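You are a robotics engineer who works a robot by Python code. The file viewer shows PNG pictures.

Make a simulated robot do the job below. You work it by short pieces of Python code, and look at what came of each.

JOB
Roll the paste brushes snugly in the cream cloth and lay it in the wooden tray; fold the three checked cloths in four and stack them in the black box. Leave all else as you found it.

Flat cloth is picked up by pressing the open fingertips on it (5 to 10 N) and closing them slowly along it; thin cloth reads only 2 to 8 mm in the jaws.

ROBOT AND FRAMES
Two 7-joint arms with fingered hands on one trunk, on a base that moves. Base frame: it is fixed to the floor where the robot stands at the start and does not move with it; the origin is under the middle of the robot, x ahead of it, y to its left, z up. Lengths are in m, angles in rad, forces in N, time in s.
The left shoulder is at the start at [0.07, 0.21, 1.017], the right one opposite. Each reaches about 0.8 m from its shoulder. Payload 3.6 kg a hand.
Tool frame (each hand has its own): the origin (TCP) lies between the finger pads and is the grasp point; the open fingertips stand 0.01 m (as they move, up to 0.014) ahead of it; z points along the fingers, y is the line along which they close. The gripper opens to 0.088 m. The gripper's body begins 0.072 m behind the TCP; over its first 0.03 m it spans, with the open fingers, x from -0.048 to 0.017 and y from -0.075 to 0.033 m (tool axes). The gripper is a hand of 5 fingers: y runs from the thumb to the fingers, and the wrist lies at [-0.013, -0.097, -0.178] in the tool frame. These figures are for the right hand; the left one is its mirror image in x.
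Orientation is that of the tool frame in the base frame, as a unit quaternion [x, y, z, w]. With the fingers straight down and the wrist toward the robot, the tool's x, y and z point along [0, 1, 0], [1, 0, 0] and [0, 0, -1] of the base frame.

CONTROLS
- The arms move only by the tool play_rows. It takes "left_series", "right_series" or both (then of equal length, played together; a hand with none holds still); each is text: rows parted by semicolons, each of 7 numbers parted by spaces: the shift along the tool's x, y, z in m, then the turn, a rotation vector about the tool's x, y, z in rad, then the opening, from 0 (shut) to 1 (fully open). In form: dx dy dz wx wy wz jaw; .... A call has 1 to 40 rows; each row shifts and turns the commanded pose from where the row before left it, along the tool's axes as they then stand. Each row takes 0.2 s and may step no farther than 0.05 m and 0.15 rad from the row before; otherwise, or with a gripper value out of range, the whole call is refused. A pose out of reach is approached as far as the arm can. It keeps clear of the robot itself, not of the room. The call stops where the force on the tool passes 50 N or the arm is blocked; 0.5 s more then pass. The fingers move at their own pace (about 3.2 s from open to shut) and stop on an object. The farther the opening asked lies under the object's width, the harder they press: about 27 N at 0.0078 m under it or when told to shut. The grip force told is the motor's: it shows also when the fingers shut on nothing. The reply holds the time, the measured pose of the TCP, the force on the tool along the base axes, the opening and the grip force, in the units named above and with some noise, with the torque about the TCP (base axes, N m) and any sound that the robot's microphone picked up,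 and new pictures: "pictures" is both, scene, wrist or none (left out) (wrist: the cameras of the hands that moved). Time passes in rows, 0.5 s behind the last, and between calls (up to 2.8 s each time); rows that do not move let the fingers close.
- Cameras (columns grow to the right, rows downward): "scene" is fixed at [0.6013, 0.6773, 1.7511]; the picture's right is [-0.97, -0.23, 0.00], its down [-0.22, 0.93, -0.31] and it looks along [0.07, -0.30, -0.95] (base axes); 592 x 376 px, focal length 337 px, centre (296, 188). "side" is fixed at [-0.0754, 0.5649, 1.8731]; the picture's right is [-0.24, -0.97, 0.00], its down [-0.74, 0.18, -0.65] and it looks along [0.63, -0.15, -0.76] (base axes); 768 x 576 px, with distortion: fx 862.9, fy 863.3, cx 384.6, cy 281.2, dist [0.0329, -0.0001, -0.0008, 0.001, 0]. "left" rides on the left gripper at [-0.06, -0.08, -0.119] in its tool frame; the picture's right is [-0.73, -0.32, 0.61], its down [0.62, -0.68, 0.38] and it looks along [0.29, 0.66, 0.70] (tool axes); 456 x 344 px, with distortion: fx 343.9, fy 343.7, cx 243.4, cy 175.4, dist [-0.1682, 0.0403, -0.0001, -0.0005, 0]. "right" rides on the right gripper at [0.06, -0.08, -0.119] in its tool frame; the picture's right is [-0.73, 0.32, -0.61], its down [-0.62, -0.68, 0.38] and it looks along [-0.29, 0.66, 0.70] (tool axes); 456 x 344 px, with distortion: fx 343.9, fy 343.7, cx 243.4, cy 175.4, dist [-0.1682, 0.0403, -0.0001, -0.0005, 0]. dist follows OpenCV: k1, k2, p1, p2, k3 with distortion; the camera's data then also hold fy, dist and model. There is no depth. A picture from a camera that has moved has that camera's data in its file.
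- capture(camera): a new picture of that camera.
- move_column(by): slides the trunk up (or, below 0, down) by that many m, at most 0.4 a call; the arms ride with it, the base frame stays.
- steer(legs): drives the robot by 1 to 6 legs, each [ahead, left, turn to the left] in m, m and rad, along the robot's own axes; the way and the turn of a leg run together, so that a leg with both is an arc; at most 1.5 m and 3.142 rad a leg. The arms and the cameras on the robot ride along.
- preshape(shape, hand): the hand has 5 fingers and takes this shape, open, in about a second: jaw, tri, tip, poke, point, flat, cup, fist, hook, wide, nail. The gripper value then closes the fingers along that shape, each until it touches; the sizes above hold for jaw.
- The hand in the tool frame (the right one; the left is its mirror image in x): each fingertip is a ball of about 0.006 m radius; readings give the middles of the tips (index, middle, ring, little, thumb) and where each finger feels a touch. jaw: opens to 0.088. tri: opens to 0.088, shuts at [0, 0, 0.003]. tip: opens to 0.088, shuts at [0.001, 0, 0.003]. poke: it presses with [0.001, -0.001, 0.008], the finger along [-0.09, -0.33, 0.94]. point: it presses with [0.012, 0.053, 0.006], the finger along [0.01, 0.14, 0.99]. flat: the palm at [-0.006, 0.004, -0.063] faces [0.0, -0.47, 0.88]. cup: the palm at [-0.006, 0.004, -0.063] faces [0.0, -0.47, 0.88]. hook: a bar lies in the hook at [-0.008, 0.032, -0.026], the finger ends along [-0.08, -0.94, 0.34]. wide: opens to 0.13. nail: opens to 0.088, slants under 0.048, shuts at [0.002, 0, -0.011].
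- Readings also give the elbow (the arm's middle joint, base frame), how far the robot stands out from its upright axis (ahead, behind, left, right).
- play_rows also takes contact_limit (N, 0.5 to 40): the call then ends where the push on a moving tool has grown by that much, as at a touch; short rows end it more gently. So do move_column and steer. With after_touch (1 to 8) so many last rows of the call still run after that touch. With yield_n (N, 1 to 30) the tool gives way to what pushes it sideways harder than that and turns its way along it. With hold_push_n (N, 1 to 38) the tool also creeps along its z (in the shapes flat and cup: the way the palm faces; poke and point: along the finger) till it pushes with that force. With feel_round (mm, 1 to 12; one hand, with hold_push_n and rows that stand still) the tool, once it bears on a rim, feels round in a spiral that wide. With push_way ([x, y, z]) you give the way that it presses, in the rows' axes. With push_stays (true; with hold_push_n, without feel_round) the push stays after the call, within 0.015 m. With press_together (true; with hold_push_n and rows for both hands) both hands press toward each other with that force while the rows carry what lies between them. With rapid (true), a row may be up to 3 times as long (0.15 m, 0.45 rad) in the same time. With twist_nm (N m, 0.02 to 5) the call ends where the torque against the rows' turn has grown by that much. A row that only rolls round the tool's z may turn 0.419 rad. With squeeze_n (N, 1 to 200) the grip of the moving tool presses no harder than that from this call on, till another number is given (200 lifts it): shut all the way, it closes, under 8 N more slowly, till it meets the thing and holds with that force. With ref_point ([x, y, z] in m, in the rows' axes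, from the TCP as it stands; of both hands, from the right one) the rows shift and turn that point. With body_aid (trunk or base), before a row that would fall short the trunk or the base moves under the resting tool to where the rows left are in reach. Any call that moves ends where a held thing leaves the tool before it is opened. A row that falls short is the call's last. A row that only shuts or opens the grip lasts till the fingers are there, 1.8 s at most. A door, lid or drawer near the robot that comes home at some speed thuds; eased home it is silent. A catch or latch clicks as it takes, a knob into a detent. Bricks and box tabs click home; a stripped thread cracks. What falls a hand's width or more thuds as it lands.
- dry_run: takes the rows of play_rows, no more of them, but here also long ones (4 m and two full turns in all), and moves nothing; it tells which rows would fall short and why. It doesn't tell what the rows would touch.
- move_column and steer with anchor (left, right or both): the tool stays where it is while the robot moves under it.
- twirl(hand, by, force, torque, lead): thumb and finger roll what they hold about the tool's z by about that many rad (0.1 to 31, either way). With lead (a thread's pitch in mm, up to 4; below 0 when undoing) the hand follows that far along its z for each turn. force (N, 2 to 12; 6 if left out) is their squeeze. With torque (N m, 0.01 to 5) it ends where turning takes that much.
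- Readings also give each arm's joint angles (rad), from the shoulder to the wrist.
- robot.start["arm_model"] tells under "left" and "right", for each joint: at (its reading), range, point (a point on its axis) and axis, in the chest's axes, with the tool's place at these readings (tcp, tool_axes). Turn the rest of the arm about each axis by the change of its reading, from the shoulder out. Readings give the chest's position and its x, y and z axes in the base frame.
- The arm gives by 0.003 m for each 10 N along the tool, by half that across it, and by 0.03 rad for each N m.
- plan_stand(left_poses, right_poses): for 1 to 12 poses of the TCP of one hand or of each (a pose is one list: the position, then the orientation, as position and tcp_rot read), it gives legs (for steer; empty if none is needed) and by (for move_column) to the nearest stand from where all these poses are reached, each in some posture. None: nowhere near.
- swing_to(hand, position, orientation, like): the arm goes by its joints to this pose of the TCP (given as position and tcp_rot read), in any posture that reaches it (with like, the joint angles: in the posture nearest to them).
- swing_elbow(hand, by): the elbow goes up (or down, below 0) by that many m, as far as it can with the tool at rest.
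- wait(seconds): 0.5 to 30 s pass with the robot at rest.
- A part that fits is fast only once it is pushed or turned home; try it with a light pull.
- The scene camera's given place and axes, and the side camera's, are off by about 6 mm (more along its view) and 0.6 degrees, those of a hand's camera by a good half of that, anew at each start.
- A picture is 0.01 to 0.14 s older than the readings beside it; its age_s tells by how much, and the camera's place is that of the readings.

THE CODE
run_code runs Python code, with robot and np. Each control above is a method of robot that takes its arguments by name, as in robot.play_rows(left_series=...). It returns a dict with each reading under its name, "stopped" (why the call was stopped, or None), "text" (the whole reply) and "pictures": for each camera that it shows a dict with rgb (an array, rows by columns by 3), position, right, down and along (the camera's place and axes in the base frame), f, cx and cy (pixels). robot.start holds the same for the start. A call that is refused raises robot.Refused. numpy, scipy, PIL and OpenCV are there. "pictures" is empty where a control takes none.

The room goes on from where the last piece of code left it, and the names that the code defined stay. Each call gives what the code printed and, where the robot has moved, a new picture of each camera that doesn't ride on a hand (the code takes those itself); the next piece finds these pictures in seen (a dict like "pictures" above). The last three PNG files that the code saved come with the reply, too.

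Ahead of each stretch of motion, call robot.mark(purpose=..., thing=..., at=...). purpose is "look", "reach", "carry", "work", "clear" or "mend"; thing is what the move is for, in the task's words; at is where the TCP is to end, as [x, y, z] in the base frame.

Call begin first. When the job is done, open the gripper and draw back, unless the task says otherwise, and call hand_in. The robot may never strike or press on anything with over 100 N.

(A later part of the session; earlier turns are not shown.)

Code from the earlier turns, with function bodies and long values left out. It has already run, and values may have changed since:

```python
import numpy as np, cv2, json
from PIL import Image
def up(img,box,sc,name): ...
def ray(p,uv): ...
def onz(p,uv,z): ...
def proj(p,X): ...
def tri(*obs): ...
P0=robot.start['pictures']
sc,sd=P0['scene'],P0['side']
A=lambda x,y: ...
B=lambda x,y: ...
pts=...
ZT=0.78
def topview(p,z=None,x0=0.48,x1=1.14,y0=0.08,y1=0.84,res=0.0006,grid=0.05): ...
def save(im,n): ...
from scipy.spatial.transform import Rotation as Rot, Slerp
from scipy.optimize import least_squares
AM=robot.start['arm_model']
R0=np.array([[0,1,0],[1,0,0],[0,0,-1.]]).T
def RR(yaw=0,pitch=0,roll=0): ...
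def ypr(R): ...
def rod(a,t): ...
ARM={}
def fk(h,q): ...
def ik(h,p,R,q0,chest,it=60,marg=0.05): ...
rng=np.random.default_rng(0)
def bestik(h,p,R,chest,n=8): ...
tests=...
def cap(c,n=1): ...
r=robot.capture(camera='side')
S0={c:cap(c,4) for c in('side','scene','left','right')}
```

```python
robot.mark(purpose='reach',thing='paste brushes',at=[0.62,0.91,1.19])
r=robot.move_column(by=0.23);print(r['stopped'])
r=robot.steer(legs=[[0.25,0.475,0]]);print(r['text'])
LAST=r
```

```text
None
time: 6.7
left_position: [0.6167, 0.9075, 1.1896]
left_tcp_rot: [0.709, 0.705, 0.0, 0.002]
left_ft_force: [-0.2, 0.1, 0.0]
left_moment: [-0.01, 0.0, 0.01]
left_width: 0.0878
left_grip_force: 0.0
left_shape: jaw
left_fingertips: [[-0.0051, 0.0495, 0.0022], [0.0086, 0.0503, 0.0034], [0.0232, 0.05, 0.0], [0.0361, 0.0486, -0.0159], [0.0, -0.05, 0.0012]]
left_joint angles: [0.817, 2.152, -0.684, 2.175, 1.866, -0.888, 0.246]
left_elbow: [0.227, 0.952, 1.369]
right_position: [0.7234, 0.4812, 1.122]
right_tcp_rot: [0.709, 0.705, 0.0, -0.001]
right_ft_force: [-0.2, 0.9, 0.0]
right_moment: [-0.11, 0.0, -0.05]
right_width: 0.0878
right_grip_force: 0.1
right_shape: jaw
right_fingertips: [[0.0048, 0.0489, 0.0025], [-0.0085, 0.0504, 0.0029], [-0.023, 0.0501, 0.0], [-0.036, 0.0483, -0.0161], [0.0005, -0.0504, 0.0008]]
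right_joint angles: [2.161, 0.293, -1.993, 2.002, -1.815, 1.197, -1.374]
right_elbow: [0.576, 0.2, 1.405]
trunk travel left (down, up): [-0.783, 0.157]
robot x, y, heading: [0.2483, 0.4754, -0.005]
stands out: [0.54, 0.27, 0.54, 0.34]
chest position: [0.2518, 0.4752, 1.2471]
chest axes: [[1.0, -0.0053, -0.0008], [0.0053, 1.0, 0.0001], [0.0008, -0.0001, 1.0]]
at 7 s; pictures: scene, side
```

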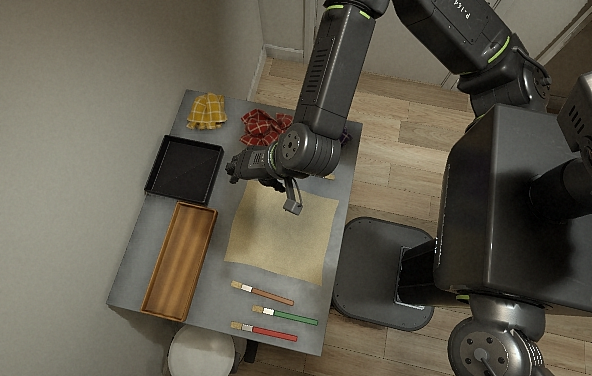

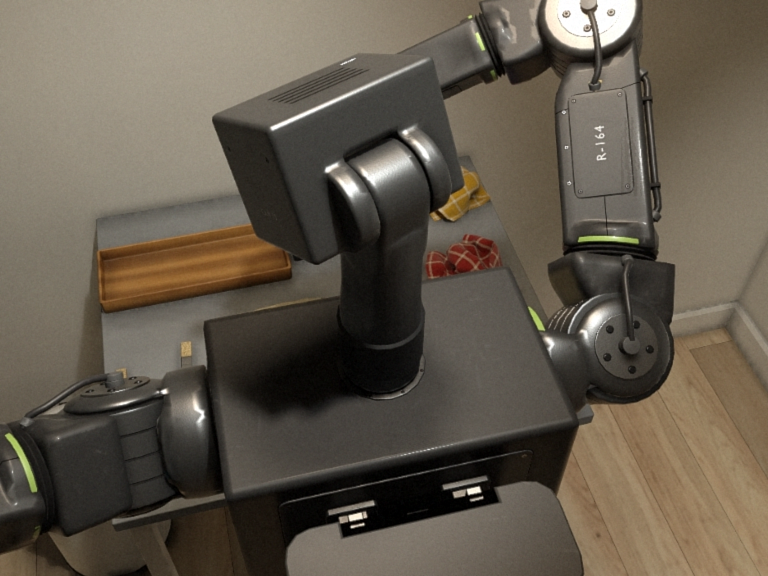

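```python
from scipy.interpolate import PchipInterpolator
np.set_printoptions(suppress=True,precision=4,linewidth=160)
def meas(h): return np.array(LAST[h+'_position']),Rot.from_quat(LAST[h+'_tcp_rot']).as_matrix()
CMD={};JAW={'left':1.0,'right':1.0}
def rebase(h): CMD[h]=meas(h)
for h in('left','right'):rebase(h)
def W(p,o=None,j=None,n=None): return dict(p=p,o=o,j=j,n=n)
def asR(o): return o if (isinstance(o,np.ndarray) and o.shape==(3,3)) else RR(*o)
def keys(h,wps,start=None):
    p,R=CMD[h] if start is None else start[:2];j=JAW[h] if start is None else start[2];ks=[(p,R,j)]
    for w in wps:
        p=p if w['p'] is None else np.array(w['p'],float);R=R if w['o'] is None else asR(w['o']);j=j if w['j'] is None else w['j']
        ks.append((p,R,j))
    return ks
def need(a,b,v,w):
    return max(1,int(np.ceil(max(np.linalg.norm(b[0]-a[0])/v,Rot.from_matrix(a[1].T@b[1]).magnitude()/w)-1e-6)))
def sample(ks,ns,smooth=True):
    T=np.r_[0,np.cumsum(ns)];t=np.arange(1,T[-1]+1);Pk=np.array([k[0] for k in ks])
    Ps=PchipInterpolator(T,Pk)(t) if (smooth and len(ks)>2) else np.stack([np.interp(t,T,Pk[:,i]) for i in range(3)],1)
    Rs=Slerp(T,Rot.from_matrix([k[1] for k in ks]))(t).as_matrix();Js=np.interp(t,T,[k[2] for k in ks])
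    return list(zip(Ps,Rs,Js))
def rows(h,seq,start=None):
    p,R=CMD[h] if start is None else start[:2];out=[]
    for q,Q,j in seq:
        d=R.T@(q-p);w=Rot.from_matrix(R.T@Q).as_rotvec();out.append(np.r_[d,w,np.clip(j,0,1)]);p,R=q,Q
    return np.array(out)
def txt(a): return '; '.join(' '.join('%.5f'%x for x in r) for r in a)
def plan(left=None,right=None,v=0.035,w=0.13,smooth=True):
    H={h:x for h,x in(('left',left),('right',right)) if x is not None};K={h:keys(h,x) for h,x in H.items()}
    same=len({len(x) for x in H.values()})==1
    NS={h:[x[i]['n'] or need(K[h][i],K[h][i+1],v,w) for i in range(len(x))] for h,x in H.items()}
    if same:
        m=np.max(list(NS.values()),0);NS={h:m for h in H}
    S={h:sample(K[h],NS[h],smooth) for h in H};n=max(len(s) for s in S.values())
    for h in S:S[h]+= [S[h][-1]]*(n-len(S[h]))
    return S
def rep(r,hs=('left','right')):
    print('t',r['time'],'stopped',r['stopped'],{k:v for k,v in r.items() if not(k.startswith('left') or k.startswith('right') or k in('text','pictures','time','stopped','stands out','chest axes','trunk travel left (down, up)','robot x, y, heading'))})
    for h in hs:
        p,R=meas(h);print(' ',h,p,'ypr',ypr(R).round(1),'err mm',((p-CMD[h][0])*1000).round(1),'F',r[h+'_ft_force'],'w',r[h+'_width'],'g',r[h+'_grip_force'],'q',np.round(r[h+'_joint angles'],2),'el',r[h+'_elbow'],
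            {k:v for k,v in r.items() if k.startswith(h) and k[len(h)+1:] not in('position','tcp_rot','ft_force','moment','width','grip_force','shape','fingertips','joint angles','elbow')})
def dry(S):
    r=robot.dry_run(**{h+'_series':txt(rows(h,s)) for h,s in S.items()});print('dry:',r['text'])
def play(S,quiet=False,**kw):
    global LAST
    n=len(next(iter(S.values())))
    for a in range(0,n,40):
        A_={h:rows(h,s[a:a+40]) for h,s in S.items()}
        r=robot.play_rows(**{h+'_series':txt(x) for h,x in A_.items()},**kw);LAST=r
        for h,s in S.items():
            q,Q,j=s[min(n,a+40)-1];CMD[h]=(q,Q);JAW[h]=j
        if r['stopped']:break
    if not quiet or r['stopped']:rep(r,list(S))
    if r['stopped'] or 'hold_push_n' in kw:
        for h in S:rebase(h)
    return r
def go(left=None,right=None,v=0.035,w=0.13,smooth=True,**kw): return play(plan(left,right,v,w,smooth),**kw)
def big(p,s=2.5,g=0.75):
    return cv2.resize(np.clip(255*(p['rgb']/255.)**g,0,255).astype('u1'),None,fx=s,fy=s,interpolation=cv2.INTER_CUBIC)
S1={c:cap(c,3) for c in('left','right')}
save(big(S1['left']),'a.png');save(big(S1['right']),'b.png')
```

```text
at 7 s; pictures: a.png, b.png
```

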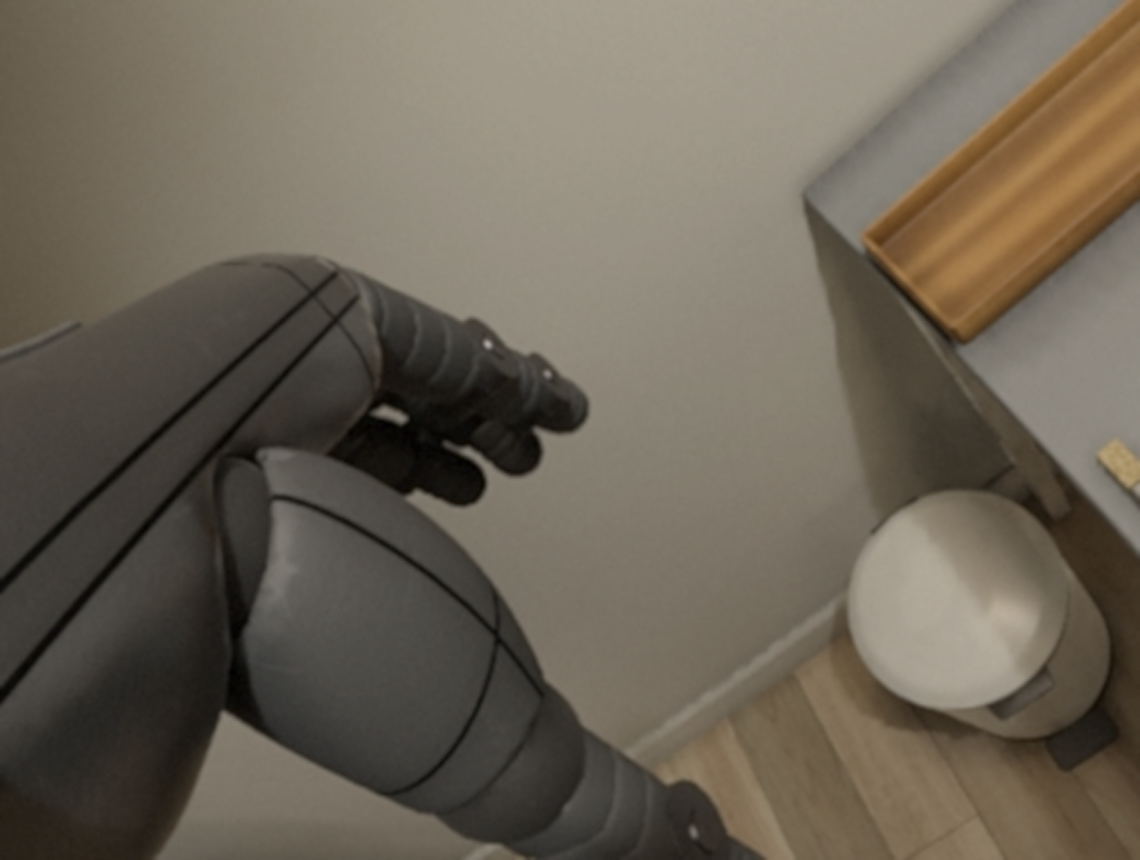

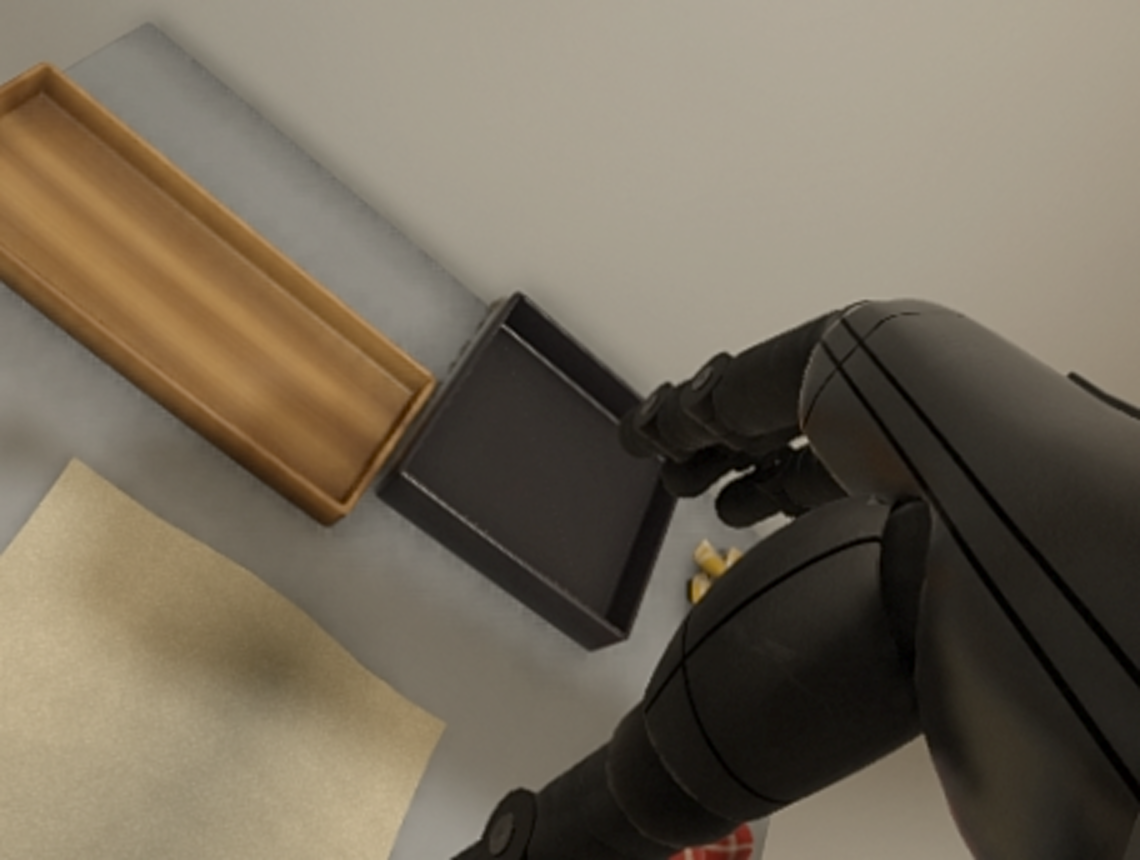

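```python
Hs=lambda x,y,s=2.5:((x+.5)/s-.5,(y+.5)/s-.5)
W0={k:tri((sc,A(*a)),(sd,B(*b)))[0] for k,(a,b) in pts.items()}
for c,k,uv in[('right','cream farL',(75,458)),('right','cream farR',(445,722)),('right','tab far L',(150,22)),('left','tab far L',(803,193)),('right','box rim nearR',(627,637)),('right','tray nearR',(340,512))]:
    print(c,k,W0[k],onz(S1[c],Hs(*uv),W0[k][2]))
for k,uv in[('cream farR',(422,33)),('cream nearR',(563,203))]:
    print(k,W0[k],onz(P0['left'],Hs(*uv,1.7),W0[k][2]))
print(tri((P0['left'],Hs(422,33,1.7)),(S1['right'],Hs(445,722))))
S=plan(left=[W((0.695,0.684,0.865),(-94,0),0.42,16)],right=[W((0.655,0.312,0.865),(90,0),0.42,16)]);dry(S)
```

```text
right cream farL [0.8227 0.6264 0.7849] [0.8208 0.6134 0.7849]
right cream farR [0.8228 0.3748 0.7813] [0.8217 0.3652 0.7813]
right tab far L [1.1026 0.8086 0.7795] [1.0989 0.7939 0.7795]
left tab far L [1.1026 0.8086 0.7795] [1.1145 0.7982 0.7795]
right box rim nearR [0.9209 0.3027 0.8208] [0.9195 0.2942 0.8208]
right tray nearR [0.878  0.495  0.8132] [0.8748 0.4876 0.8132]
cream farR [0.8228 0.3748 0.7813] [0.8417 0.3676 0.7813]
cream nearR [0.5411 0.3789 0.7848] [0.5425 0.3746 0.7848]
(array([0.8173, 0.3689, 0.7937]), np.float64(0.0010340298463359949))
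dry: right hand would fall short: row 13, 14, 15, 16 (row 13: joint 3, 7 at its end (1 is at the shoulder); short by 0.01 m and 0.052 rad; another posture of the arm reaches the last pose; with body_aid the robot looks for a place from which the rows are in reach)
left fingertips at the last pose, as now bent (base frame): [[0.687, 0.636, 0.863], [0.701, 0.634, 0.862], [0.715, 0.633, 0.865], [0.728, 0.634, 0.881], [0.699, 0.735, 0.864]]
right fingertips at the last pose, as now bent (base frame): [[0.65, 0.361, 0.863], [0.664, 0.362, 0.862], [0.678, 0.362, 0.865], [0.691, 0.36, 0.881], [0.655, 0.262, 0.864]]
at 7 s; pictures: scene, side
```

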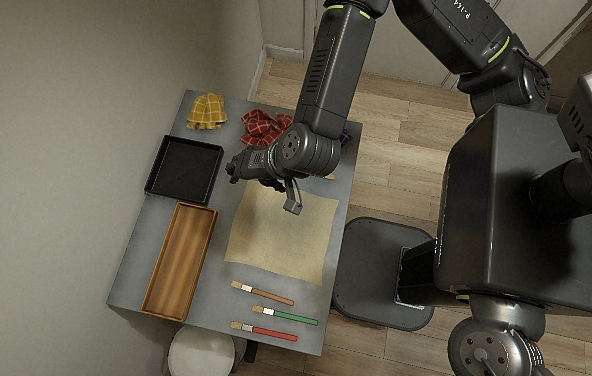

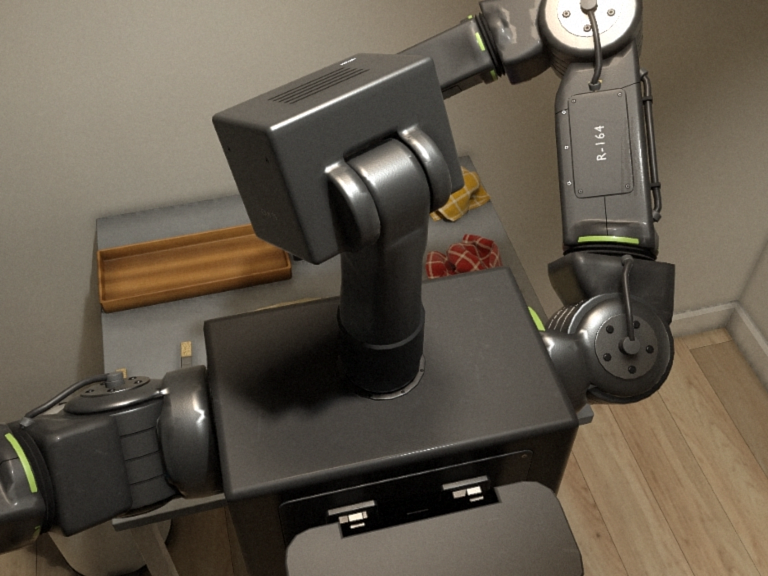

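```python
def chest(): return np.array(LAST['chest position'])
def allik(h,p,R,n=40,ch=None):
    ch=chest() if ch is None else ch;m=ARM[h];out=[]
    for k in range(n):
        q0=m['rng'][:,0]+(0.1+0.8*rng.random(7))*(m['rng'][:,1]-m['rng'][:,0])
        q,e,pts=ik(h,p,R,q0,ch,it=80)
        if e<1e-3: out.append((round(float(np.minimum(q-m['rng'][:,0],m['rng'][:,1]-q).min()),2),q.round(2),pts[3].round(2)))
    out.sort(key=lambda x:-x[0]);res=[]
    for o in out:
        if all(np.abs(o[1]-r_[1]).max()>0.5 for r_ in res):res.append(o)
    return res
for h,p,o in[('right',(0.655,0.305,0.865),(90,0)),('right',(0.62,0.495,0.81),(0,0)),('right',(0.68,0.495,0.81),(0,55)),('right',(0.56,0.40,0.80),(0,0)),('left',(0.695,0.675,0.865),(-94,0)),('left',(0.62,0.495,0.81),(0,0)),('left',(0.68,0.495,0.81),(0,55))]:
    print(h,p,o)
    for x in allik(h,p,RR(*o))[:7]:print('   ',*x)
```

```text
right (0.655, 0.305, 0.865) (90, 0)
    0.66 [ 1.17  1.03 -1.73  1.85  1.8  -0.71 -1.02] [0.49 0.02 1.17]
    0.62 [ 1.01  1.03 -1.53  1.85 -1.42  0.79  2.14] [0.48 0.02 1.15]
    0.47 [ 1.44  0.97 -2.1   1.85 -1.15  0.55  2.03] [0.51 0.02 1.21]
    0.38 [ 0.59  0.96 -0.99  1.85  1.53 -1.04 -0.98] [0.44 0.03 1.09]
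    0.31 [ 0.51  0.92 -0.87  1.85 -1.65  1.1   2.15] [0.44 0.03 1.08]
right (0.62, 0.495, 0.81) (0, 0)
    0.19 [-0.24 -0.17 -0.61  1.9  -0.6  -1.23  0.53] [0.27 0.33 0.95]
    0.17 [-0.22 -0.15 -0.63  1.9   2.55  1.24 -2.58] [0.28 0.33 0.95]
    0.12 [ 1.45 -0.03 -2.4   1.9  -2.59  1.3  -0.71] [0.62 0.29 1.19]
    0.07 [ 1.39  0.03 -2.34  1.9   0.51 -1.34  2.36] [0.62 0.28 1.17]
right (0.68, 0.495, 0.81) (0, 55)
    0.25 [ 1.31 -0.03 -2.14  0.92  1.98 -1.16  0.84] [0.61 0.3  1.15]
    0.24 [ 1.3  -0.02 -2.12  0.92 -1.18  1.17 -2.29] [0.61 0.3  1.15]
right (0.56, 0.4, 0.8) (0, 0)
    0.34 [-0.54 -0.06 -0.41  2.18 -0.46 -1.07  0.34] [0.19 0.29 0.97]
    0.17 [-0.42  0.17 -0.57  2.18  2.69  1.19 -2.52] [0.22 0.23 0.96]
left (0.695, 0.675, 0.865) (-94, 0)
    0.55 [ 1.41  0.94 -2.02  1.63 -0.94  0.72  1.73] [0.52 0.92 1.2 ]
    0.54 [ 1.42  0.94 -2.03  1.63  2.21 -0.72 -1.42] [0.52 0.92 1.2 ]
    0.45 [ 0.96  0.98 -1.39  1.63  1.85 -0.97 -1.26] [0.48 0.92 1.14]
    0.41 [ 0.9   0.97 -1.31  1.63 -1.33  1.    1.9 ] [0.48 0.92 1.13]
    0.06 [ 1.71 -0.3   2.51  1.63  1.62  1.31  0.2 ] [0.62 0.61 1.27]
left (0.62, 0.495, 0.81) (0, 0)
    0.23 [-0.3  -0.15 -0.49  1.99 -0.52 -1.19  0.41] [0.26 0.62 0.95]
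    0.17 [-0.25 -0.07 -0.56  1.99  2.65  1.24 -2.63] [0.27 0.65 0.95]
left (0.68, 0.495, 0.81) (0, 55)
    0.28 [ 1.34  0.09 -2.15  1.05  1.96 -1.13  0.84] [0.62 0.69 1.16]
    0.27 [ 1.33  0.1  -2.13  1.05 -1.21  1.14 -2.3 ] [0.62 0.69 1.16]
at 7 s; pictures: none, as the robot has not moved
```

```python
def ikc(h,p,R,q0,ch,j,val,it=40):
    # IK with joint j held at val, no limits
    q=np.array(q0,float);q[j]=val;p=np.array(p)-ch;idx=[i for i in range(7) if i!=j]
    for k in range(it):
        x,Rx,pts,axs=fk(h,q);e=np.r_[p-x,0.3*Rot.from_matrix(R@Rx.T).as_rotvec()]
        if np.linalg.norm(e)<2e-4:break
        J=np.vstack([np.cross(axs,x-pts).T,0.3*axs.T])[:,idx]
        dq=J.T@np.linalg.solve(J@J.T+1e-5*np.eye(6),e);dq*=min(1,0.4/np.abs(dq).max());q[idx]+=dq
    return q,np.linalg.norm(e),pts+ch
def mg(h,q): m=ARM[h];return np.minimum(q-m['rng'][:,0],m['rng'][:,1]-q)
def scan(h,p,o,ch):
    R=RR(*o);q=np.array([1.0,0.6,-1.5,1.6,1.8,-1.0,0.3]);out=[]
    for v in np.arange(-2.4,-0.3,0.25):
        q1,e,pts=ikc(h,p,R,[1.0,0.6,-1.5,1.6,1.8,-1.0,0.3] if not out else q,ch,2,v,80);q=q1
        m=mg(h,q)[[0,1,3,5]]
        out.append('%5.2f'%m.min() if e<1e-3 else '  -- ')
    return ' '.join(out)
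for ch in[(0.25,0.475,1.25),(0.25,0.475,1.33),(0.25,0.475,1.39),(0.25,0.38,1.30)]:
    print(ch)
    for p,o in[((0.56,0.495,0.80),(0,0)),((0.61,0.495,0.81),(0,-15)),((0.61,0.495,0.81),(0,0)),((0.63,0.495,0.81),(0,25)),((0.64,0.495,0.81),(0,55)),((0.72,0.495,0.81),(0,-15)),((0.74,0.495,0.81),(0,55)),((0.56,0.59,0.80),(0,0)),((0.56,0.61,0.80),(-30,0))]:
        print('  ',p,o,scan('left',p,o,np.array(ch)))
```

```text
(0.25, 0.475, 1.25)
   (0.56, 0.495, 0.8) (0, 0) -0.09 -0.17 -0.20 -0.19 -0.15 -0.08  0.04  0.22  0.04
   (0.61, 0.495, 0.81) (0, -15) -0.24 -0.25 -0.21 -0.14 -0.04  0.08  0.24  0.44  0.11
   (0.61, 0.495, 0.81) (0, 0)  0.06 -0.04 -0.10 -0.12 -0.11 -0.08 -0.00  0.13  0.10
   (0.63, 0.495, 0.81) (0, 25)  0.54  0.37  0.20  0.05 -0.07 -0.18 -0.26 -0.30 -0.26
   (0.64, 0.495, 0.81) (0, 55)  0.46  0.34  0.18  0.03 -0.12 -0.27 -0.40 -0.50 -0.56
   (0.72, 0.495, 0.81) (0, -15)  0.11  0.07  0.06  0.08  0.12  0.19  0.27  0.40  0.21
   (0.74, 0.495, 0.81) (0, 55)  0.09  0.06  0.03 -0.01 -0.04 -0.08 -0.11 -0.13 -0.14
   (0.56, 0.59, 0.8) (0, 0) -0.04 -0.04 -0.03 -0.01  0.02  0.06  0.11  0.19  0.30
   (0.56, 0.61, 0.8) (-30, 0)  0.29  0.29  0.29  0.29  0.29  0.29  0.29  0.29  0.29
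(0.25, 0.475, 1.33)
   (0.56, 0.495, 0.8) (0, 0)  0.02 -0.01  0.00  0.04  0.09  0.17  0.28  0.43  0.20
   (0.61, 0.495, 0.81) (0, -15) -0.11 -0.08 -0.02  0.06  0.16  0.29  0.44  0.46  0.22
   (0.61, 0.495, 0.81) (0, 0)  0.15  0.10  0.08  0.09  0.12  0.17  0.25  0.37  0.21
   (0.63, 0.495, 0.81) (0, 25)  0.51  0.47  0.33  0.21  0.12  0.04 -0.01 -0.03 -0.00
   (0.64, 0.495, 0.81) (0, 55)  0.38  0.38  0.26  0.14  0.03 -0.08 -0.16 -0.23 -0.27
   (0.72, 0.495, 0.81) (0, -15)  0.22  0.21  0.23  0.27  0.33  0.41  0.50  0.44  0.25
   (0.74, 0.495, 0.81) (0, 55)   --    --    --    --    --    --    --    --    -- 
   (0.56, 0.59, 0.8) (0, 0)  0.09  0.11  0.14  0.18  0.23  0.28  0.35  0.44  0.55
   (0.56, 0.61, 0.8) (-30, 0)  0.53  0.59  0.59  0.59  0.59  0.59  0.59  0.59  0.59
(0.25, 0.475, 1.39)
   (0.56, 0.495, 0.8) (0, 0)  0.15  0.14  0.16  0.20  0.27  0.35  0.45  0.45  0.25
   (0.61, 0.495, 0.81) (0, -15)  0.02  0.06  0.12  0.21  0.31  0.43  0.57  0.43  0.25
   (0.61, 0.495, 0.81) (0, 0)  0.26  0.23  0.23  0.26  0.30  0.36  0.44  0.44  0.25
   (0.63, 0.495, 0.81) (0, 25)  0.46  0.57  0.46  0.36  0.29  0.23  0.19  0.18  0.21
   (0.64, 0.495, 0.81) (0, 55)  0.20  0.22  0.24  0.25  0.23  0.19  0.16  0.14  0.13
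   (0.72, 0.495, 0.81) (0, -15)  0.35  0.35  0.38  0.43  0.50  0.57  0.49  0.39  0.25
   (0.74, 0.495, 0.81) (0, 55)   --    --    --    --    --    --    --    --    -- 
   (0.56, 0.59, 0.8) (0, 0)  0.21  0.24  0.28  0.33  0.38  0.45  0.53  0.62  0.54
   (0.56, 0.61, 0.8) (-30, 0)  0.60  0.68  0.74  0.79  0.83  0.84  0.84  0.84  0.74
(0.25, 0.38, 1.3)
   (0.56, 0.495, 0.8) (0, 0)  0.04  0.06  0.08  0.11  0.15  0.20  0.26  0.35  0.46
   (0.61, 0.495, 0.81) (0, -15) -0.08 -0.02  0.05  0.13  0.21  0.30  0.41  0.55  0.57
   (0.61, 0.495, 0.81) (0, 0)  0.17  0.16  0.16  0.17  0.18  0.21  0.24  0.30  0.38
   (0.63, 0.495, 0.81) (0, 25)  0.63  0.48  0.36  0.25  0.16  0.07 -0.01 -0.08 -0.12
   (0.64, 0.495, 0.81) (0, 55)  0.54  0.39  0.25  0.12 -0.02 -0.14 -0.26 -0.36 -0.44
   (0.72, 0.495, 0.81) (0, -15)  0.23  0.25  0.28  0.32  0.37  0.43  0.49  0.58  0.54
   (0.74, 0.495, 0.81) (0, 55)   --    --    --    --    --    --    --    --    -- 
   (0.56, 0.59, 0.8) (0, 0)  0.25  0.29  0.32  0.35  0.38  0.41  0.44  0.44  0.44
   (0.56, 0.61, 0.8) (-30, 0)  0.51  0.51  0.51  0.51  0.51  0.51  0.51  0.51  0.51
at 7 s; pictures: none, as the robot has not moved
```

```python
robot.mark(purpose='reach',thing='paste brushes',at=[0.655,0.305,0.865])
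r=robot.move_column(by=0.125,anchor='both');LAST=r;rep(r)
sol=[x for x in allik('right',(0.655,0.305,0.865),RR(90,0)) if x[1][4]>1 and x[1][5]<0]
print(sol)
def quat(R): return Rot.from_matrix(R).as_quat().tolist()
r=robot.swing_to(hand='right',position=[0.655,0.305,0.865],orientation=quat(RR(90,0)),like=sol[0][1].tolist());LAST=r
rebase('left');CMD['right']=(np.array([0.655,0.305,0.865]),RR(90,0));rep(r)
S=plan(left=[W((0.695,0.676,0.865),(-94,0),0.42,13)]);dry(S)
```

```text
t 9.1 stopped None {'chest position': [0.2536, 0.4775, 1.3711]}
  left [0.6182 0.9097 1.188 ] ypr [-0.3 -0.1 -0.4] err mm [ 1.5  2.2 -1.6] F [-0.2, 0.5, -0.1] w 0.0878 g 0.1 q [ 0.71  2.08 -1.01  2.26  1.44 -0.55  0.47] el [0.251, 0.965, 1.478] {}
  right [0.7251 0.4832 1.121 ] ypr [-0.3  0.2 -0. ] err mm [ 1.7  2.  -1. ] F [0.5, 0.6, 0.5] w 0.0878 g 0.1 q [ 1.92  0.2  -2.16  1.99 -2.15  1.14 -1.13] el [0.612, 0.225, 1.461] {}
[(0.82, array([ 0.88,  0.84, -1.68,  1.48,  1.9 , -0.59, -1.35]), array([0.49, 0.06, 1.22])), (0.47, array([ 0.42,  0.75, -0.96,  1.48,  1.48, -0.94, -1.29]), array([0.43, 0.07, 1.16]))]
t 13.9 stopped None {'chest position': [0.2531, 0.4761, 1.3717]}
  left [0.6182 0.9093 1.1887] ypr [-0.3 -0.2 -0.3] err mm [0. 0. 0.] F [0.1, 0.1, 0.1] w 0.0878 g 0.2 q [ 0.71  2.08 -1.01  2.26  1.44 -0.55  0.47] el [0.252, 0.965, 1.479] {}
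  right [0.6552 0.3052 0.8651] ypr [90.  -0.1  0. ] err mm [0.2 0.2 0.1] F [0.6, 0.8, -0.4] w 0.0878 g 0.0 q [ 0.83  0.83 -1.59  1.48  1.84 -0.64 -1.33] el [0.486, 0.056, 1.217] {}
dry: every row is in reach
left fingertips at the last pose, as now bent (base frame): [[0.685, 0.627, 0.863], [0.699, 0.625, 0.862], [0.713, 0.624, 0.865], [0.726, 0.625, 0.881], [0.697, 0.726, 0.864]]
at 14 s; pictures: scene, side
```

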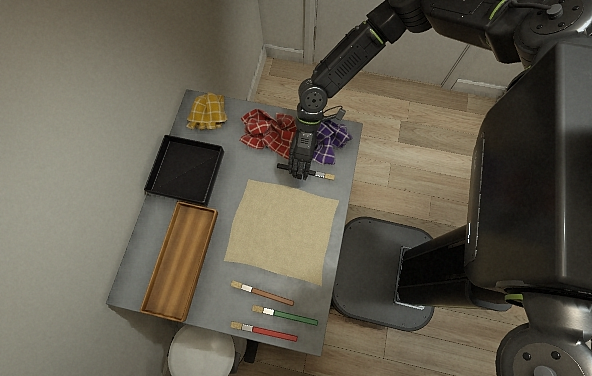

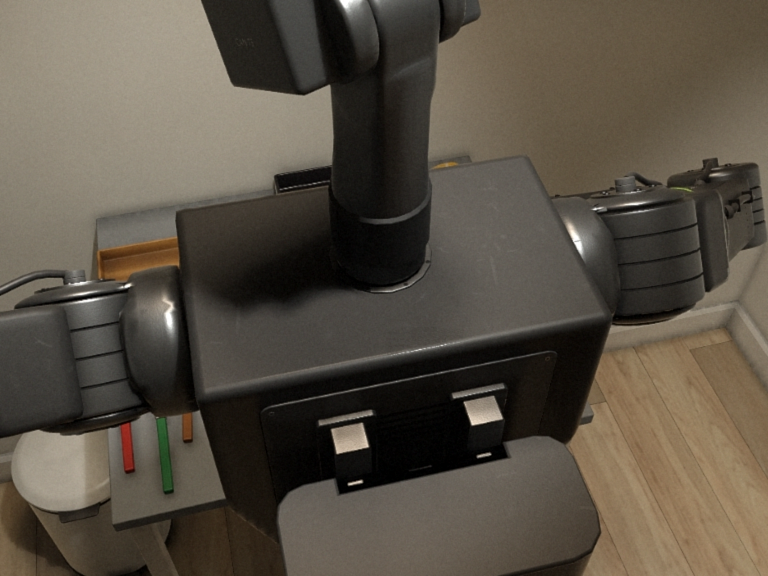

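```python
robot.mark(purpose='reach',thing='paste brushes',at=[0.695,0.676,0.865])
r=play(S)
S2={c:cap(c,3) for c in('left','right','scene')}
save(big(S2['left']),'a.png');save(big(S2['right']),'b.png')
```

```text
t 17.1 stopped None {'chest position': [0.2541, 0.4754, 1.3724]}
  left [0.6945 0.6757 0.8653] ypr [-94.2   0.    0.1] err mm [-0.5 -0.3  0.3] F [-0.4, 0.2, -0.1] w 0.0357 g 0.1 q [ 0.63  0.75 -1.16  1.27  1.74 -0.96 -1.52] el [0.476, 0.874, 1.184] {"left joints allow a turn about the tool's z of": [2.094, -0.698]}
at 17 s; pictures: scene, side, a.png, b.png
```

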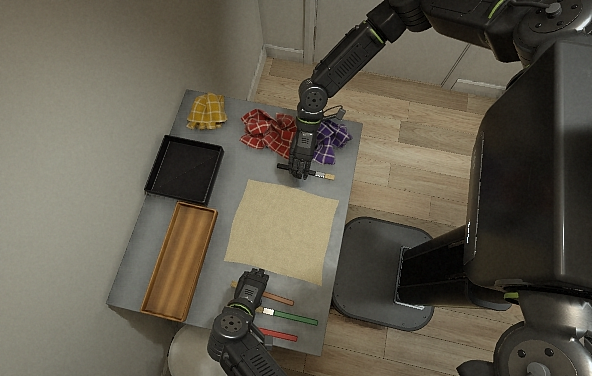

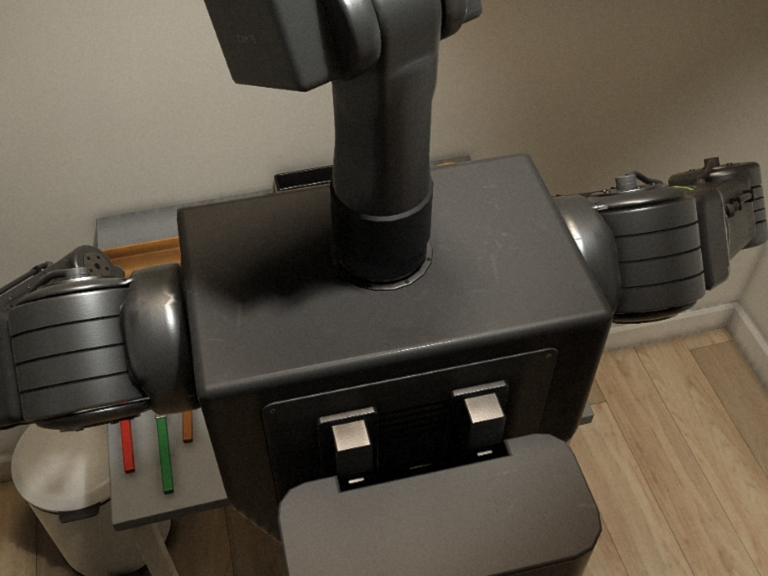

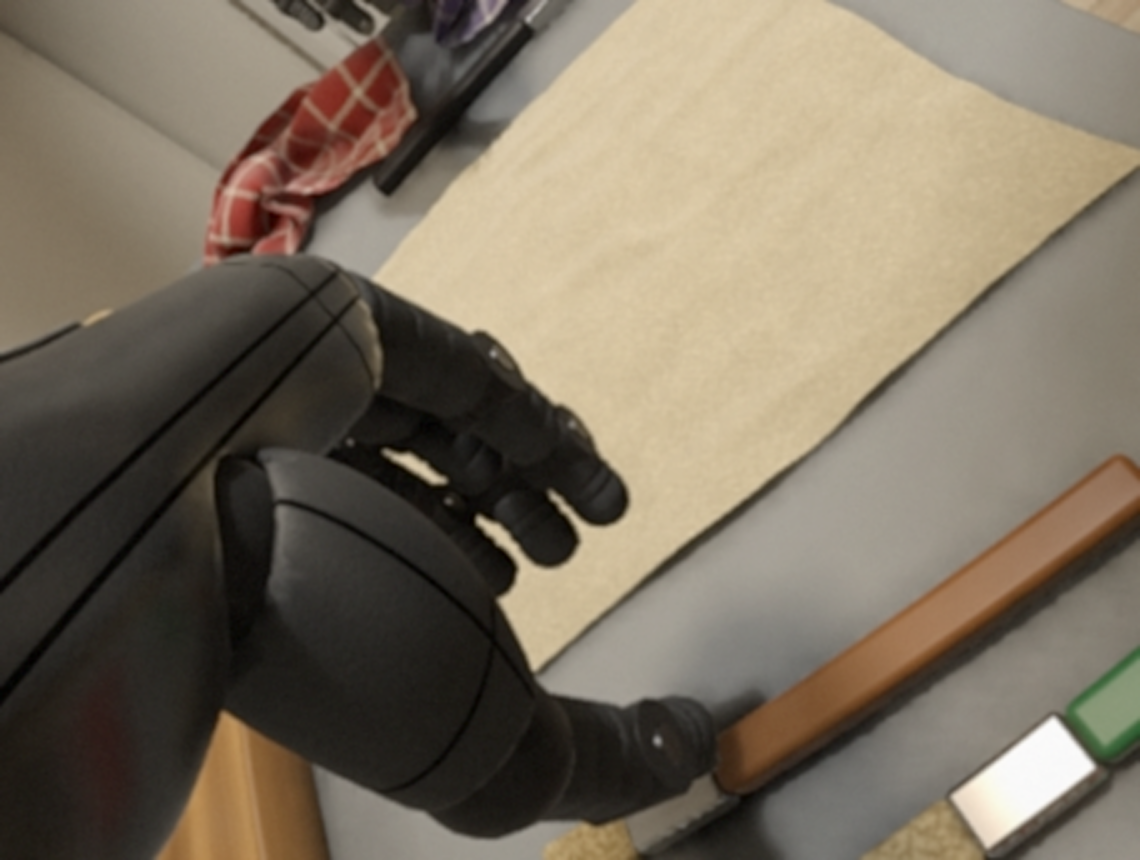

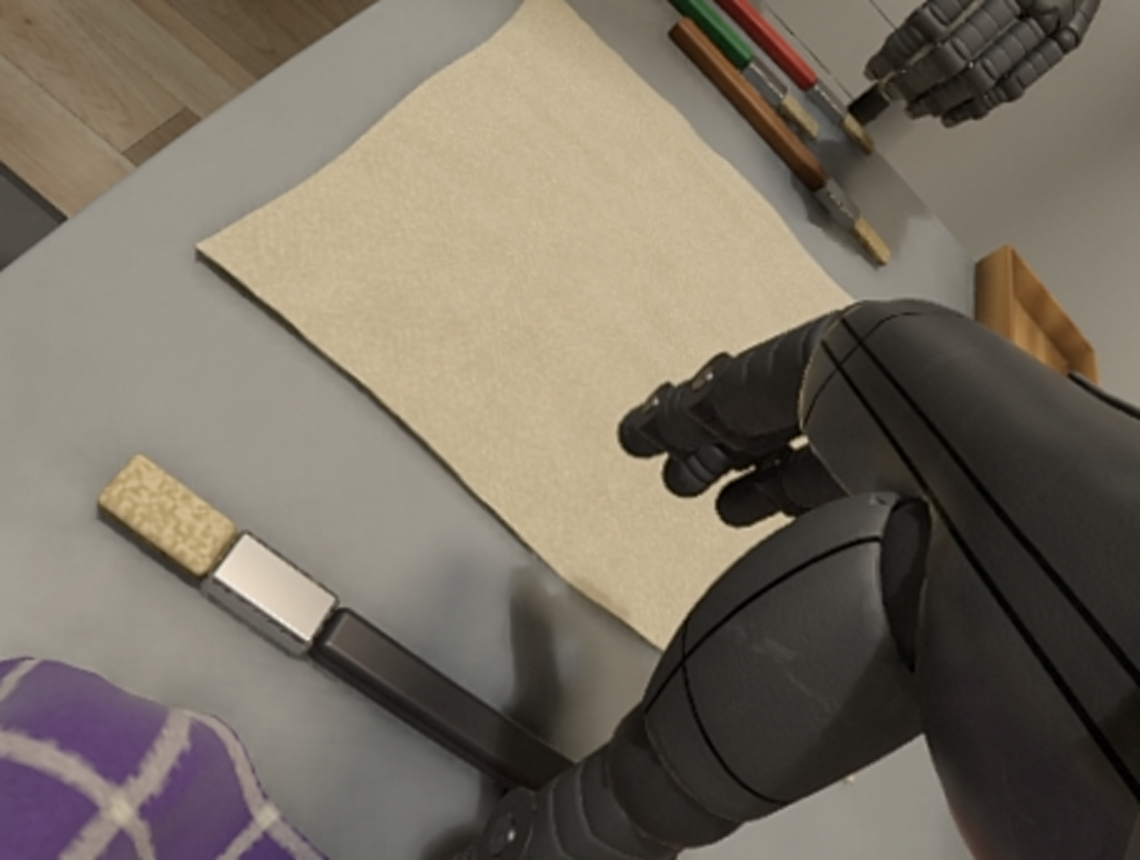

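```python
def corr(p,x):
    Rc=np.stack([p['right'],p['down'],p['along']],1);Rc=Rot.from_matrix(Rc).as_matrix()
    Rn=Rc@Rot.from_rotvec(x[3:]).as_matrix();q=dict(p)
    q['position']=p['position']+Rc@x[:3];q['right'],q['down'],q['along']=Rn.T;return q
OB=[]  # (cam name, picture, point name or xyz, uv, sigma)
for k,(a,b) in pts.items():
    OB+=[('scene',sc,k,A(*a),0.6),('side',sd,k,B(*b),0.8)]
for k,uv in[('cream farL',(75,458)),('cream farR',(445,722)),('tab far L',(150,22)),('box rim nearR',(627,637)),('tray nearR',(340,512)),('box rim farL',(519,292)),('tray farR',(436,380)),('tray farL',(47,63))]: OB.append(('right',S1['right'],k,Hs(*uv),1.0 if 'cream' in k else 2))
for k,uv in[('tab far L',(803,193)),('tray farL',(864,237)),('tray nearL',(958,335)),('red tip',(1107,447))]: OB.append(('left',S1['left'],k,Hs(*uv),2))
for k,uv in[('cream farR',(422,33)),('cream nearR',(563,203))]: OB.append(('left',P0['left'],k,Hs(*uv,1.7),1))
OB.append(('left',P0['left'],'blk tip',((846+.5)/9-.5+270,(552+.5)/9-.5),1))
OB.append(('left',P0['left'],'blk end',((215+.5)/9-.5+270,(42+.5)/9-.5),1))
OB.append(('right',P0['right'],'tab near R',Hs(890-775,286,1.7),2))
for k,uv,s_ in[('cream nearR',(196,245),1),('blk tip',(118,477),1),('or end',(678,25),1.5),('or tip',(886,256),1.5),('gr tip',(817,130),1.5),('red tip',(871,146),1.5)]: OB.append(('right',S2['right'],k,Hs(*uv),s_))
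for k,uv,s_ in[('cream nearL',(1146,157),2),('blk end',(377,182),2),('or end',(1136,468),3)]: OB.append(('left',S2['left'],k,Hs(*uv),s_))
def toolpt(h,t): p,R=meas(h);return p+R@np.array(t)
for i,uv in enumerate([(643,432),(688,473),(740,502)]):OB.append(('right',S2['right'],toolpt('right',LAST['right_fingertips'][i]),Hs(*uv),1.5))
for i,uv in enumerate([(600,497),(550,538)]):OB.append(('left',S2['left'],toolpt('left',LAST['left_fingertips'][i]),Hs(*uv),1.5))
CN=['scene','side','left','right']
def BA(extra=None):
    names=list(W0);ni={k:i for i,k in enumerate(names)}
    def f(x):
        C={c:x[6*i:6*i+6] for i,c in enumerate(CN)};X=x[24:-1].reshape(-1,3);zt=x[-1];res=[]
        for c,p,k,uv,s_ in OB:
            res+=list((proj(corr(p,C[c]),X[ni[k]] if isinstance(k,str) else k)-np.array(uv))/s_)
        for c in CN:
            k=1 if c in('scene','side') else .55
            res+=list(C[c][:3]/(np.array([.004,.004,.008])*k))+list(C[c][3:]/(0.007*k))
        for k in names:
            if k.startswith('cream'):res.append((X[ni[k],2]-zt-0.003)/0.001)
            if k.startswith('tab'):res.append((X[ni[k],2]-zt)/0.003)
        if extra is not None:res.append((zt-extra)/0.0003)
        return np.array(res)
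    x0=np.r_[np.zeros(24),np.array([W0[k] for k in names]).ravel(),0.785]
    o=least_squares(f,x0,loss='soft_l1',x_scale=0.01)
    return {c:o.x[6*i:6*i+6] for i,c in enumerate(CN)},dict(zip(names,o.x[24:-1].reshape(-1,3))),o.x[-1],o.fun
CC,W1,zt,fun=BA()
print(CC,zt);[print(k,v) for k,v in W1.items()]
for i,o in enumerate(OB):
    if np.abs(fun[2*i:2*i+2]).max()>1.5:print(o[0],o[2],fun[2*i:2*i+2])
```

```text
{'scene': array([ 0.0009, -0.0029,  0.0039,  0.0043,  0.0002,  0.0045]), 'side': array([-0.001 ,  0.0005, -0.0034,  0.0009,  0.0045,  0.0005]), 'left': array([ 0.0034, -0.0011,  0.0063, -0.0053,  0.001 ,  0.0019]), 'right': array([-0.0002, -0.0061, -0.0024, -0.0023, -0.0002,  0.0015])} 0.7791550143471845
tab far R [1.1119 0.1046 0.7787]
tab near R [0.5147 0.1005 0.7796]
tab near L [0.5072 0.796  0.7763]
tab far L [1.1039 0.8006 0.7792]
cream farR [0.8234 0.3682 0.7823]
cream nearR [0.5408 0.3741 0.7828]
cream nearL [0.543  0.624  0.7816]
cream farL [0.8251 0.6193 0.7822]
box rim farR [1.1028 0.2967 0.8172]
box rim nearR [0.9204 0.2963 0.8223]
box rim nearL [0.9155 0.4776 0.824 ]
box rim farL [1.0991 0.4799 0.8189]
tray farR [0.9981 0.489  0.8064]
tray nearR [0.8781 0.4885 0.8144]
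tray nearL [0.8722 0.792  0.8164]
tray farL [0.9936 0.7943 0.8115]
blk end [0.7467 0.3064 0.7909]
blk tip [0.5689 0.3063 0.7883]
or tip [0.7855 0.6727 0.7865]
or end [0.6079 0.6857 0.7866]
gr tip [0.7119 0.7211 0.7872]
gr end [0.5338 0.7183 0.7875]
red tip [0.7566 0.7737 0.7868]
red end [0.578  0.7689 0.7879]
right [0.6634 0.355  0.8624] [-0.4179 -1.9819]
at 17 s; pictures: none, as the robot has not moved
```

```python
def C_(c,p): return corr(p,CC[c])
def cc(c,n=3): return C_(c,cap(c,n))
ZT=0.7795
a=topview(C_('left',S2['left']),0.788,0.58,0.80,0.62,0.76,0.0003,0.01)
b=topview(C_('right',S2['right']),0.788,0.54,0.76,0.25,0.39,0.0003,0.01)
c=topview(C_('side',S0['side']),0.788,0.52,0.80,0.65,0.81,0.0003,0.01)
save(np.hstack([a,b]),'a.png');save(c,'b.png')
p=C_('right',S2['right'])
print([onz(p,Hs(*u),0.788) for u in[(245,532),(213,573),(336,598),(306,641),(138,456),(98,498),(345,610),(322,640)]])
```

```text
[array([0.5995, 0.3143, 0.788 ]), array([0.5993, 0.3014, 0.788 ]), array([0.6268, 0.3144, 0.788 ]), array([0.6263, 0.301 , 0.788 ]), array([0.569 , 0.3134, 0.788 ]), array([0.5687, 0.2995, 0.788 ]), array([0.6303, 0.3132, 0.788 ]), array([0.6295, 0.3035, 0.788 ])]
at 17 s; pictures: a.png, b.png
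```

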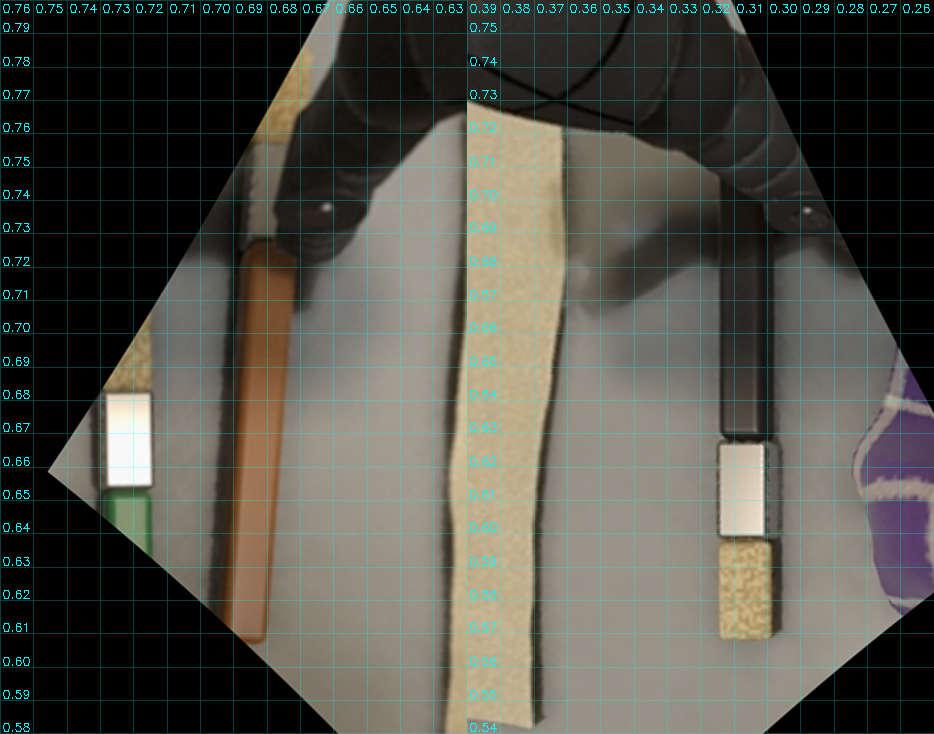

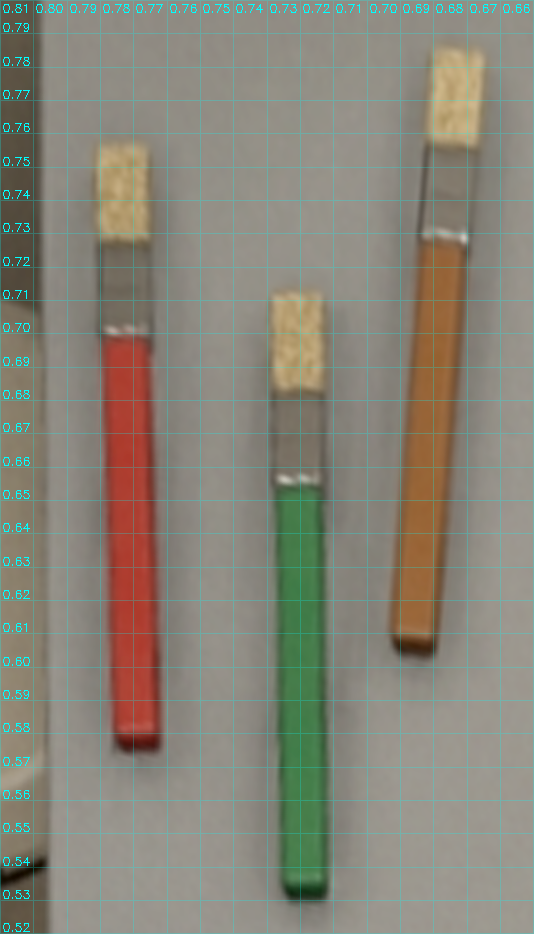

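```python
robot.mark(purpose='reach',thing='paste brushes',at=[0.697,0.680,0.790])
r=go(left=[W((0.697,0.680,0.83),(-94.2,0),0.34,5),W((0.697,0.680,0.803),None,0.34,5)],right=[W((0.645,0.307,0.83),(90,0),0.36,5),W((0.645,0.307,0.806),None,0.36,5)])
print(r['left_fingertips'],r['right_fingertips'])
r=go(left=[W((0.697,0.680,0.783),None,None,10)],contact_limit=3)
print(r['text'])
```

```text
t 20.5 stopped None {'chest position': [0.2543, 0.4753, 1.3724]}
  left [0.6962 0.6794 0.8029] ypr [-94.1   0.1   0.1] err mm [-0.8 -0.6 -0.1] F [0.1, -0.2, 0.3] w 0.0298 g 0.0 q [ 0.59  0.58 -1.12  0.94  1.77 -0.96 -1.75] el [0.483, 0.832, 1.155] {"left joints allow a turn about the tool's z of": [0.698, -0.698]}
  right [0.645  0.3063 0.8059] ypr [90.  -0.1  0. ] err mm [ 0.  -0.7 -0.1] F [0.5, 0.7, 0.3] w 0.0321 g 0.1 q [ 0.69  0.72 -1.53  1.27  1.9  -0.61 -1.52] el [0.478, 0.083, 1.181] {"right joints allow a turn about the tool's z of": [0.349, -2.269]}
[[-0.0052, 0.0217, 0.003], [0.0094, 0.0223, 0.0022], [0.0228, 0.0216, 0.001], [0.0358, 0.024, -0.0091], [0.0003, -0.0221, 0.0028]] [[0.005, 0.0212, 0.0038], [-0.009, 0.0212, 0.0033], [-0.0237, 0.0224, -0.0004], [-0.0365, 0.0246, -0.0101], [0.0005, -0.0232, 0.0024]]
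t 22.8 stopped stopped in row 9 (left hand): the force on the tool changed by as much as was asked; the commanded pose now lies on the row's line, as far along as the tool got {'chest position': [0.2544, 0.4753, 1.3724], 'stopped in row 9 (left hand)': "the force on the tool changed by as much as was asked; the commanded pose now lies on the row's line, as far along as the tool got"}
  left [0.6965 0.6796 0.7902] ypr [-94.1   0.1   0.1] err mm [-0.5 -0.4  7.2] F [0.2, -0.3, 0.8] w 0.0292 g 0.1 q [ 0.58  0.54 -1.1   0.85  1.78 -0.96 -1.81] el [0.486, 0.82, 1.149] {"left joints allow a turn about the tool's z of": [0.524, -0.698]}
time: 22.8
left_position: [0.6965, 0.6796, 0.7902]
left_tcp_rot: [0.999, -0.036, 0.001, -0.001]
left_ft_force: [0.2, -0.3, 0.8]
left_moment: [0.07, 0.02, -0.01]
left_width: 0.0292
left_grip_force: 0.1
left_shape: jaw
left_fingertips: [[-0.0052, 0.0217, 0.003], [0.0093, 0.0211, 0.0034], [0.0228, 0.0216, 0.001], [0.0358, 0.024, -0.0091], [0.0003, -0.0221, 0.0028]]
left_joint angles: [0.585, 0.539, -1.105, 0.852, 1.782, -0.962, -1.813]
left_elbow: [0.486, 0.82, 1.149]
right_position: [0.645, 0.3064, 0.8058]
right_tcp_rot: [0.0, 1.0, 0.001, -0.001]
right_ft_force: [0.6, 0.4, 0.2]
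right_moment: [-0.06, 0.07, 0.05]
right_width: 0.0321
right_grip_force: 0.1
right_shape: jaw
right_fingertips: [[0.005, 0.0212, 0.0038], [-0.009, 0.0212, 0.0033], [-0.0237, 0.0224, -0.0004], [-0.0365, 0.0246, -0.0101], [0.0005, -0.0232, 0.0024]]
right_joint angles: [0.688, 0.721, -1.527, 1.271, 1.901, -0.614, -1.517]
right_elbow: [0.478, 0.083, 1.181]
left joints allow a turn about the tool's z of: [0.524, -0.698]
trunk travel left (down, up): [-0.908, 0.032]
robot x, y, heading: [0.2485, 0.4756, -0.005]
stands out: [0.51, 0.27, 0.42, 0.46]
chest position: [0.2544, 0.4753, 1.3724]
chest axes: [[1.0, -0.0053, -0.0026], [0.0053, 1.0, 0.0], [0.0026, 0.0, 1.0]]
stopped in row 9 (left hand): the force on the tool changed by as much as was asked; the commanded pose now lies on the row's line, as far along as the tool got
at 23 s; pictures: scene, side
```

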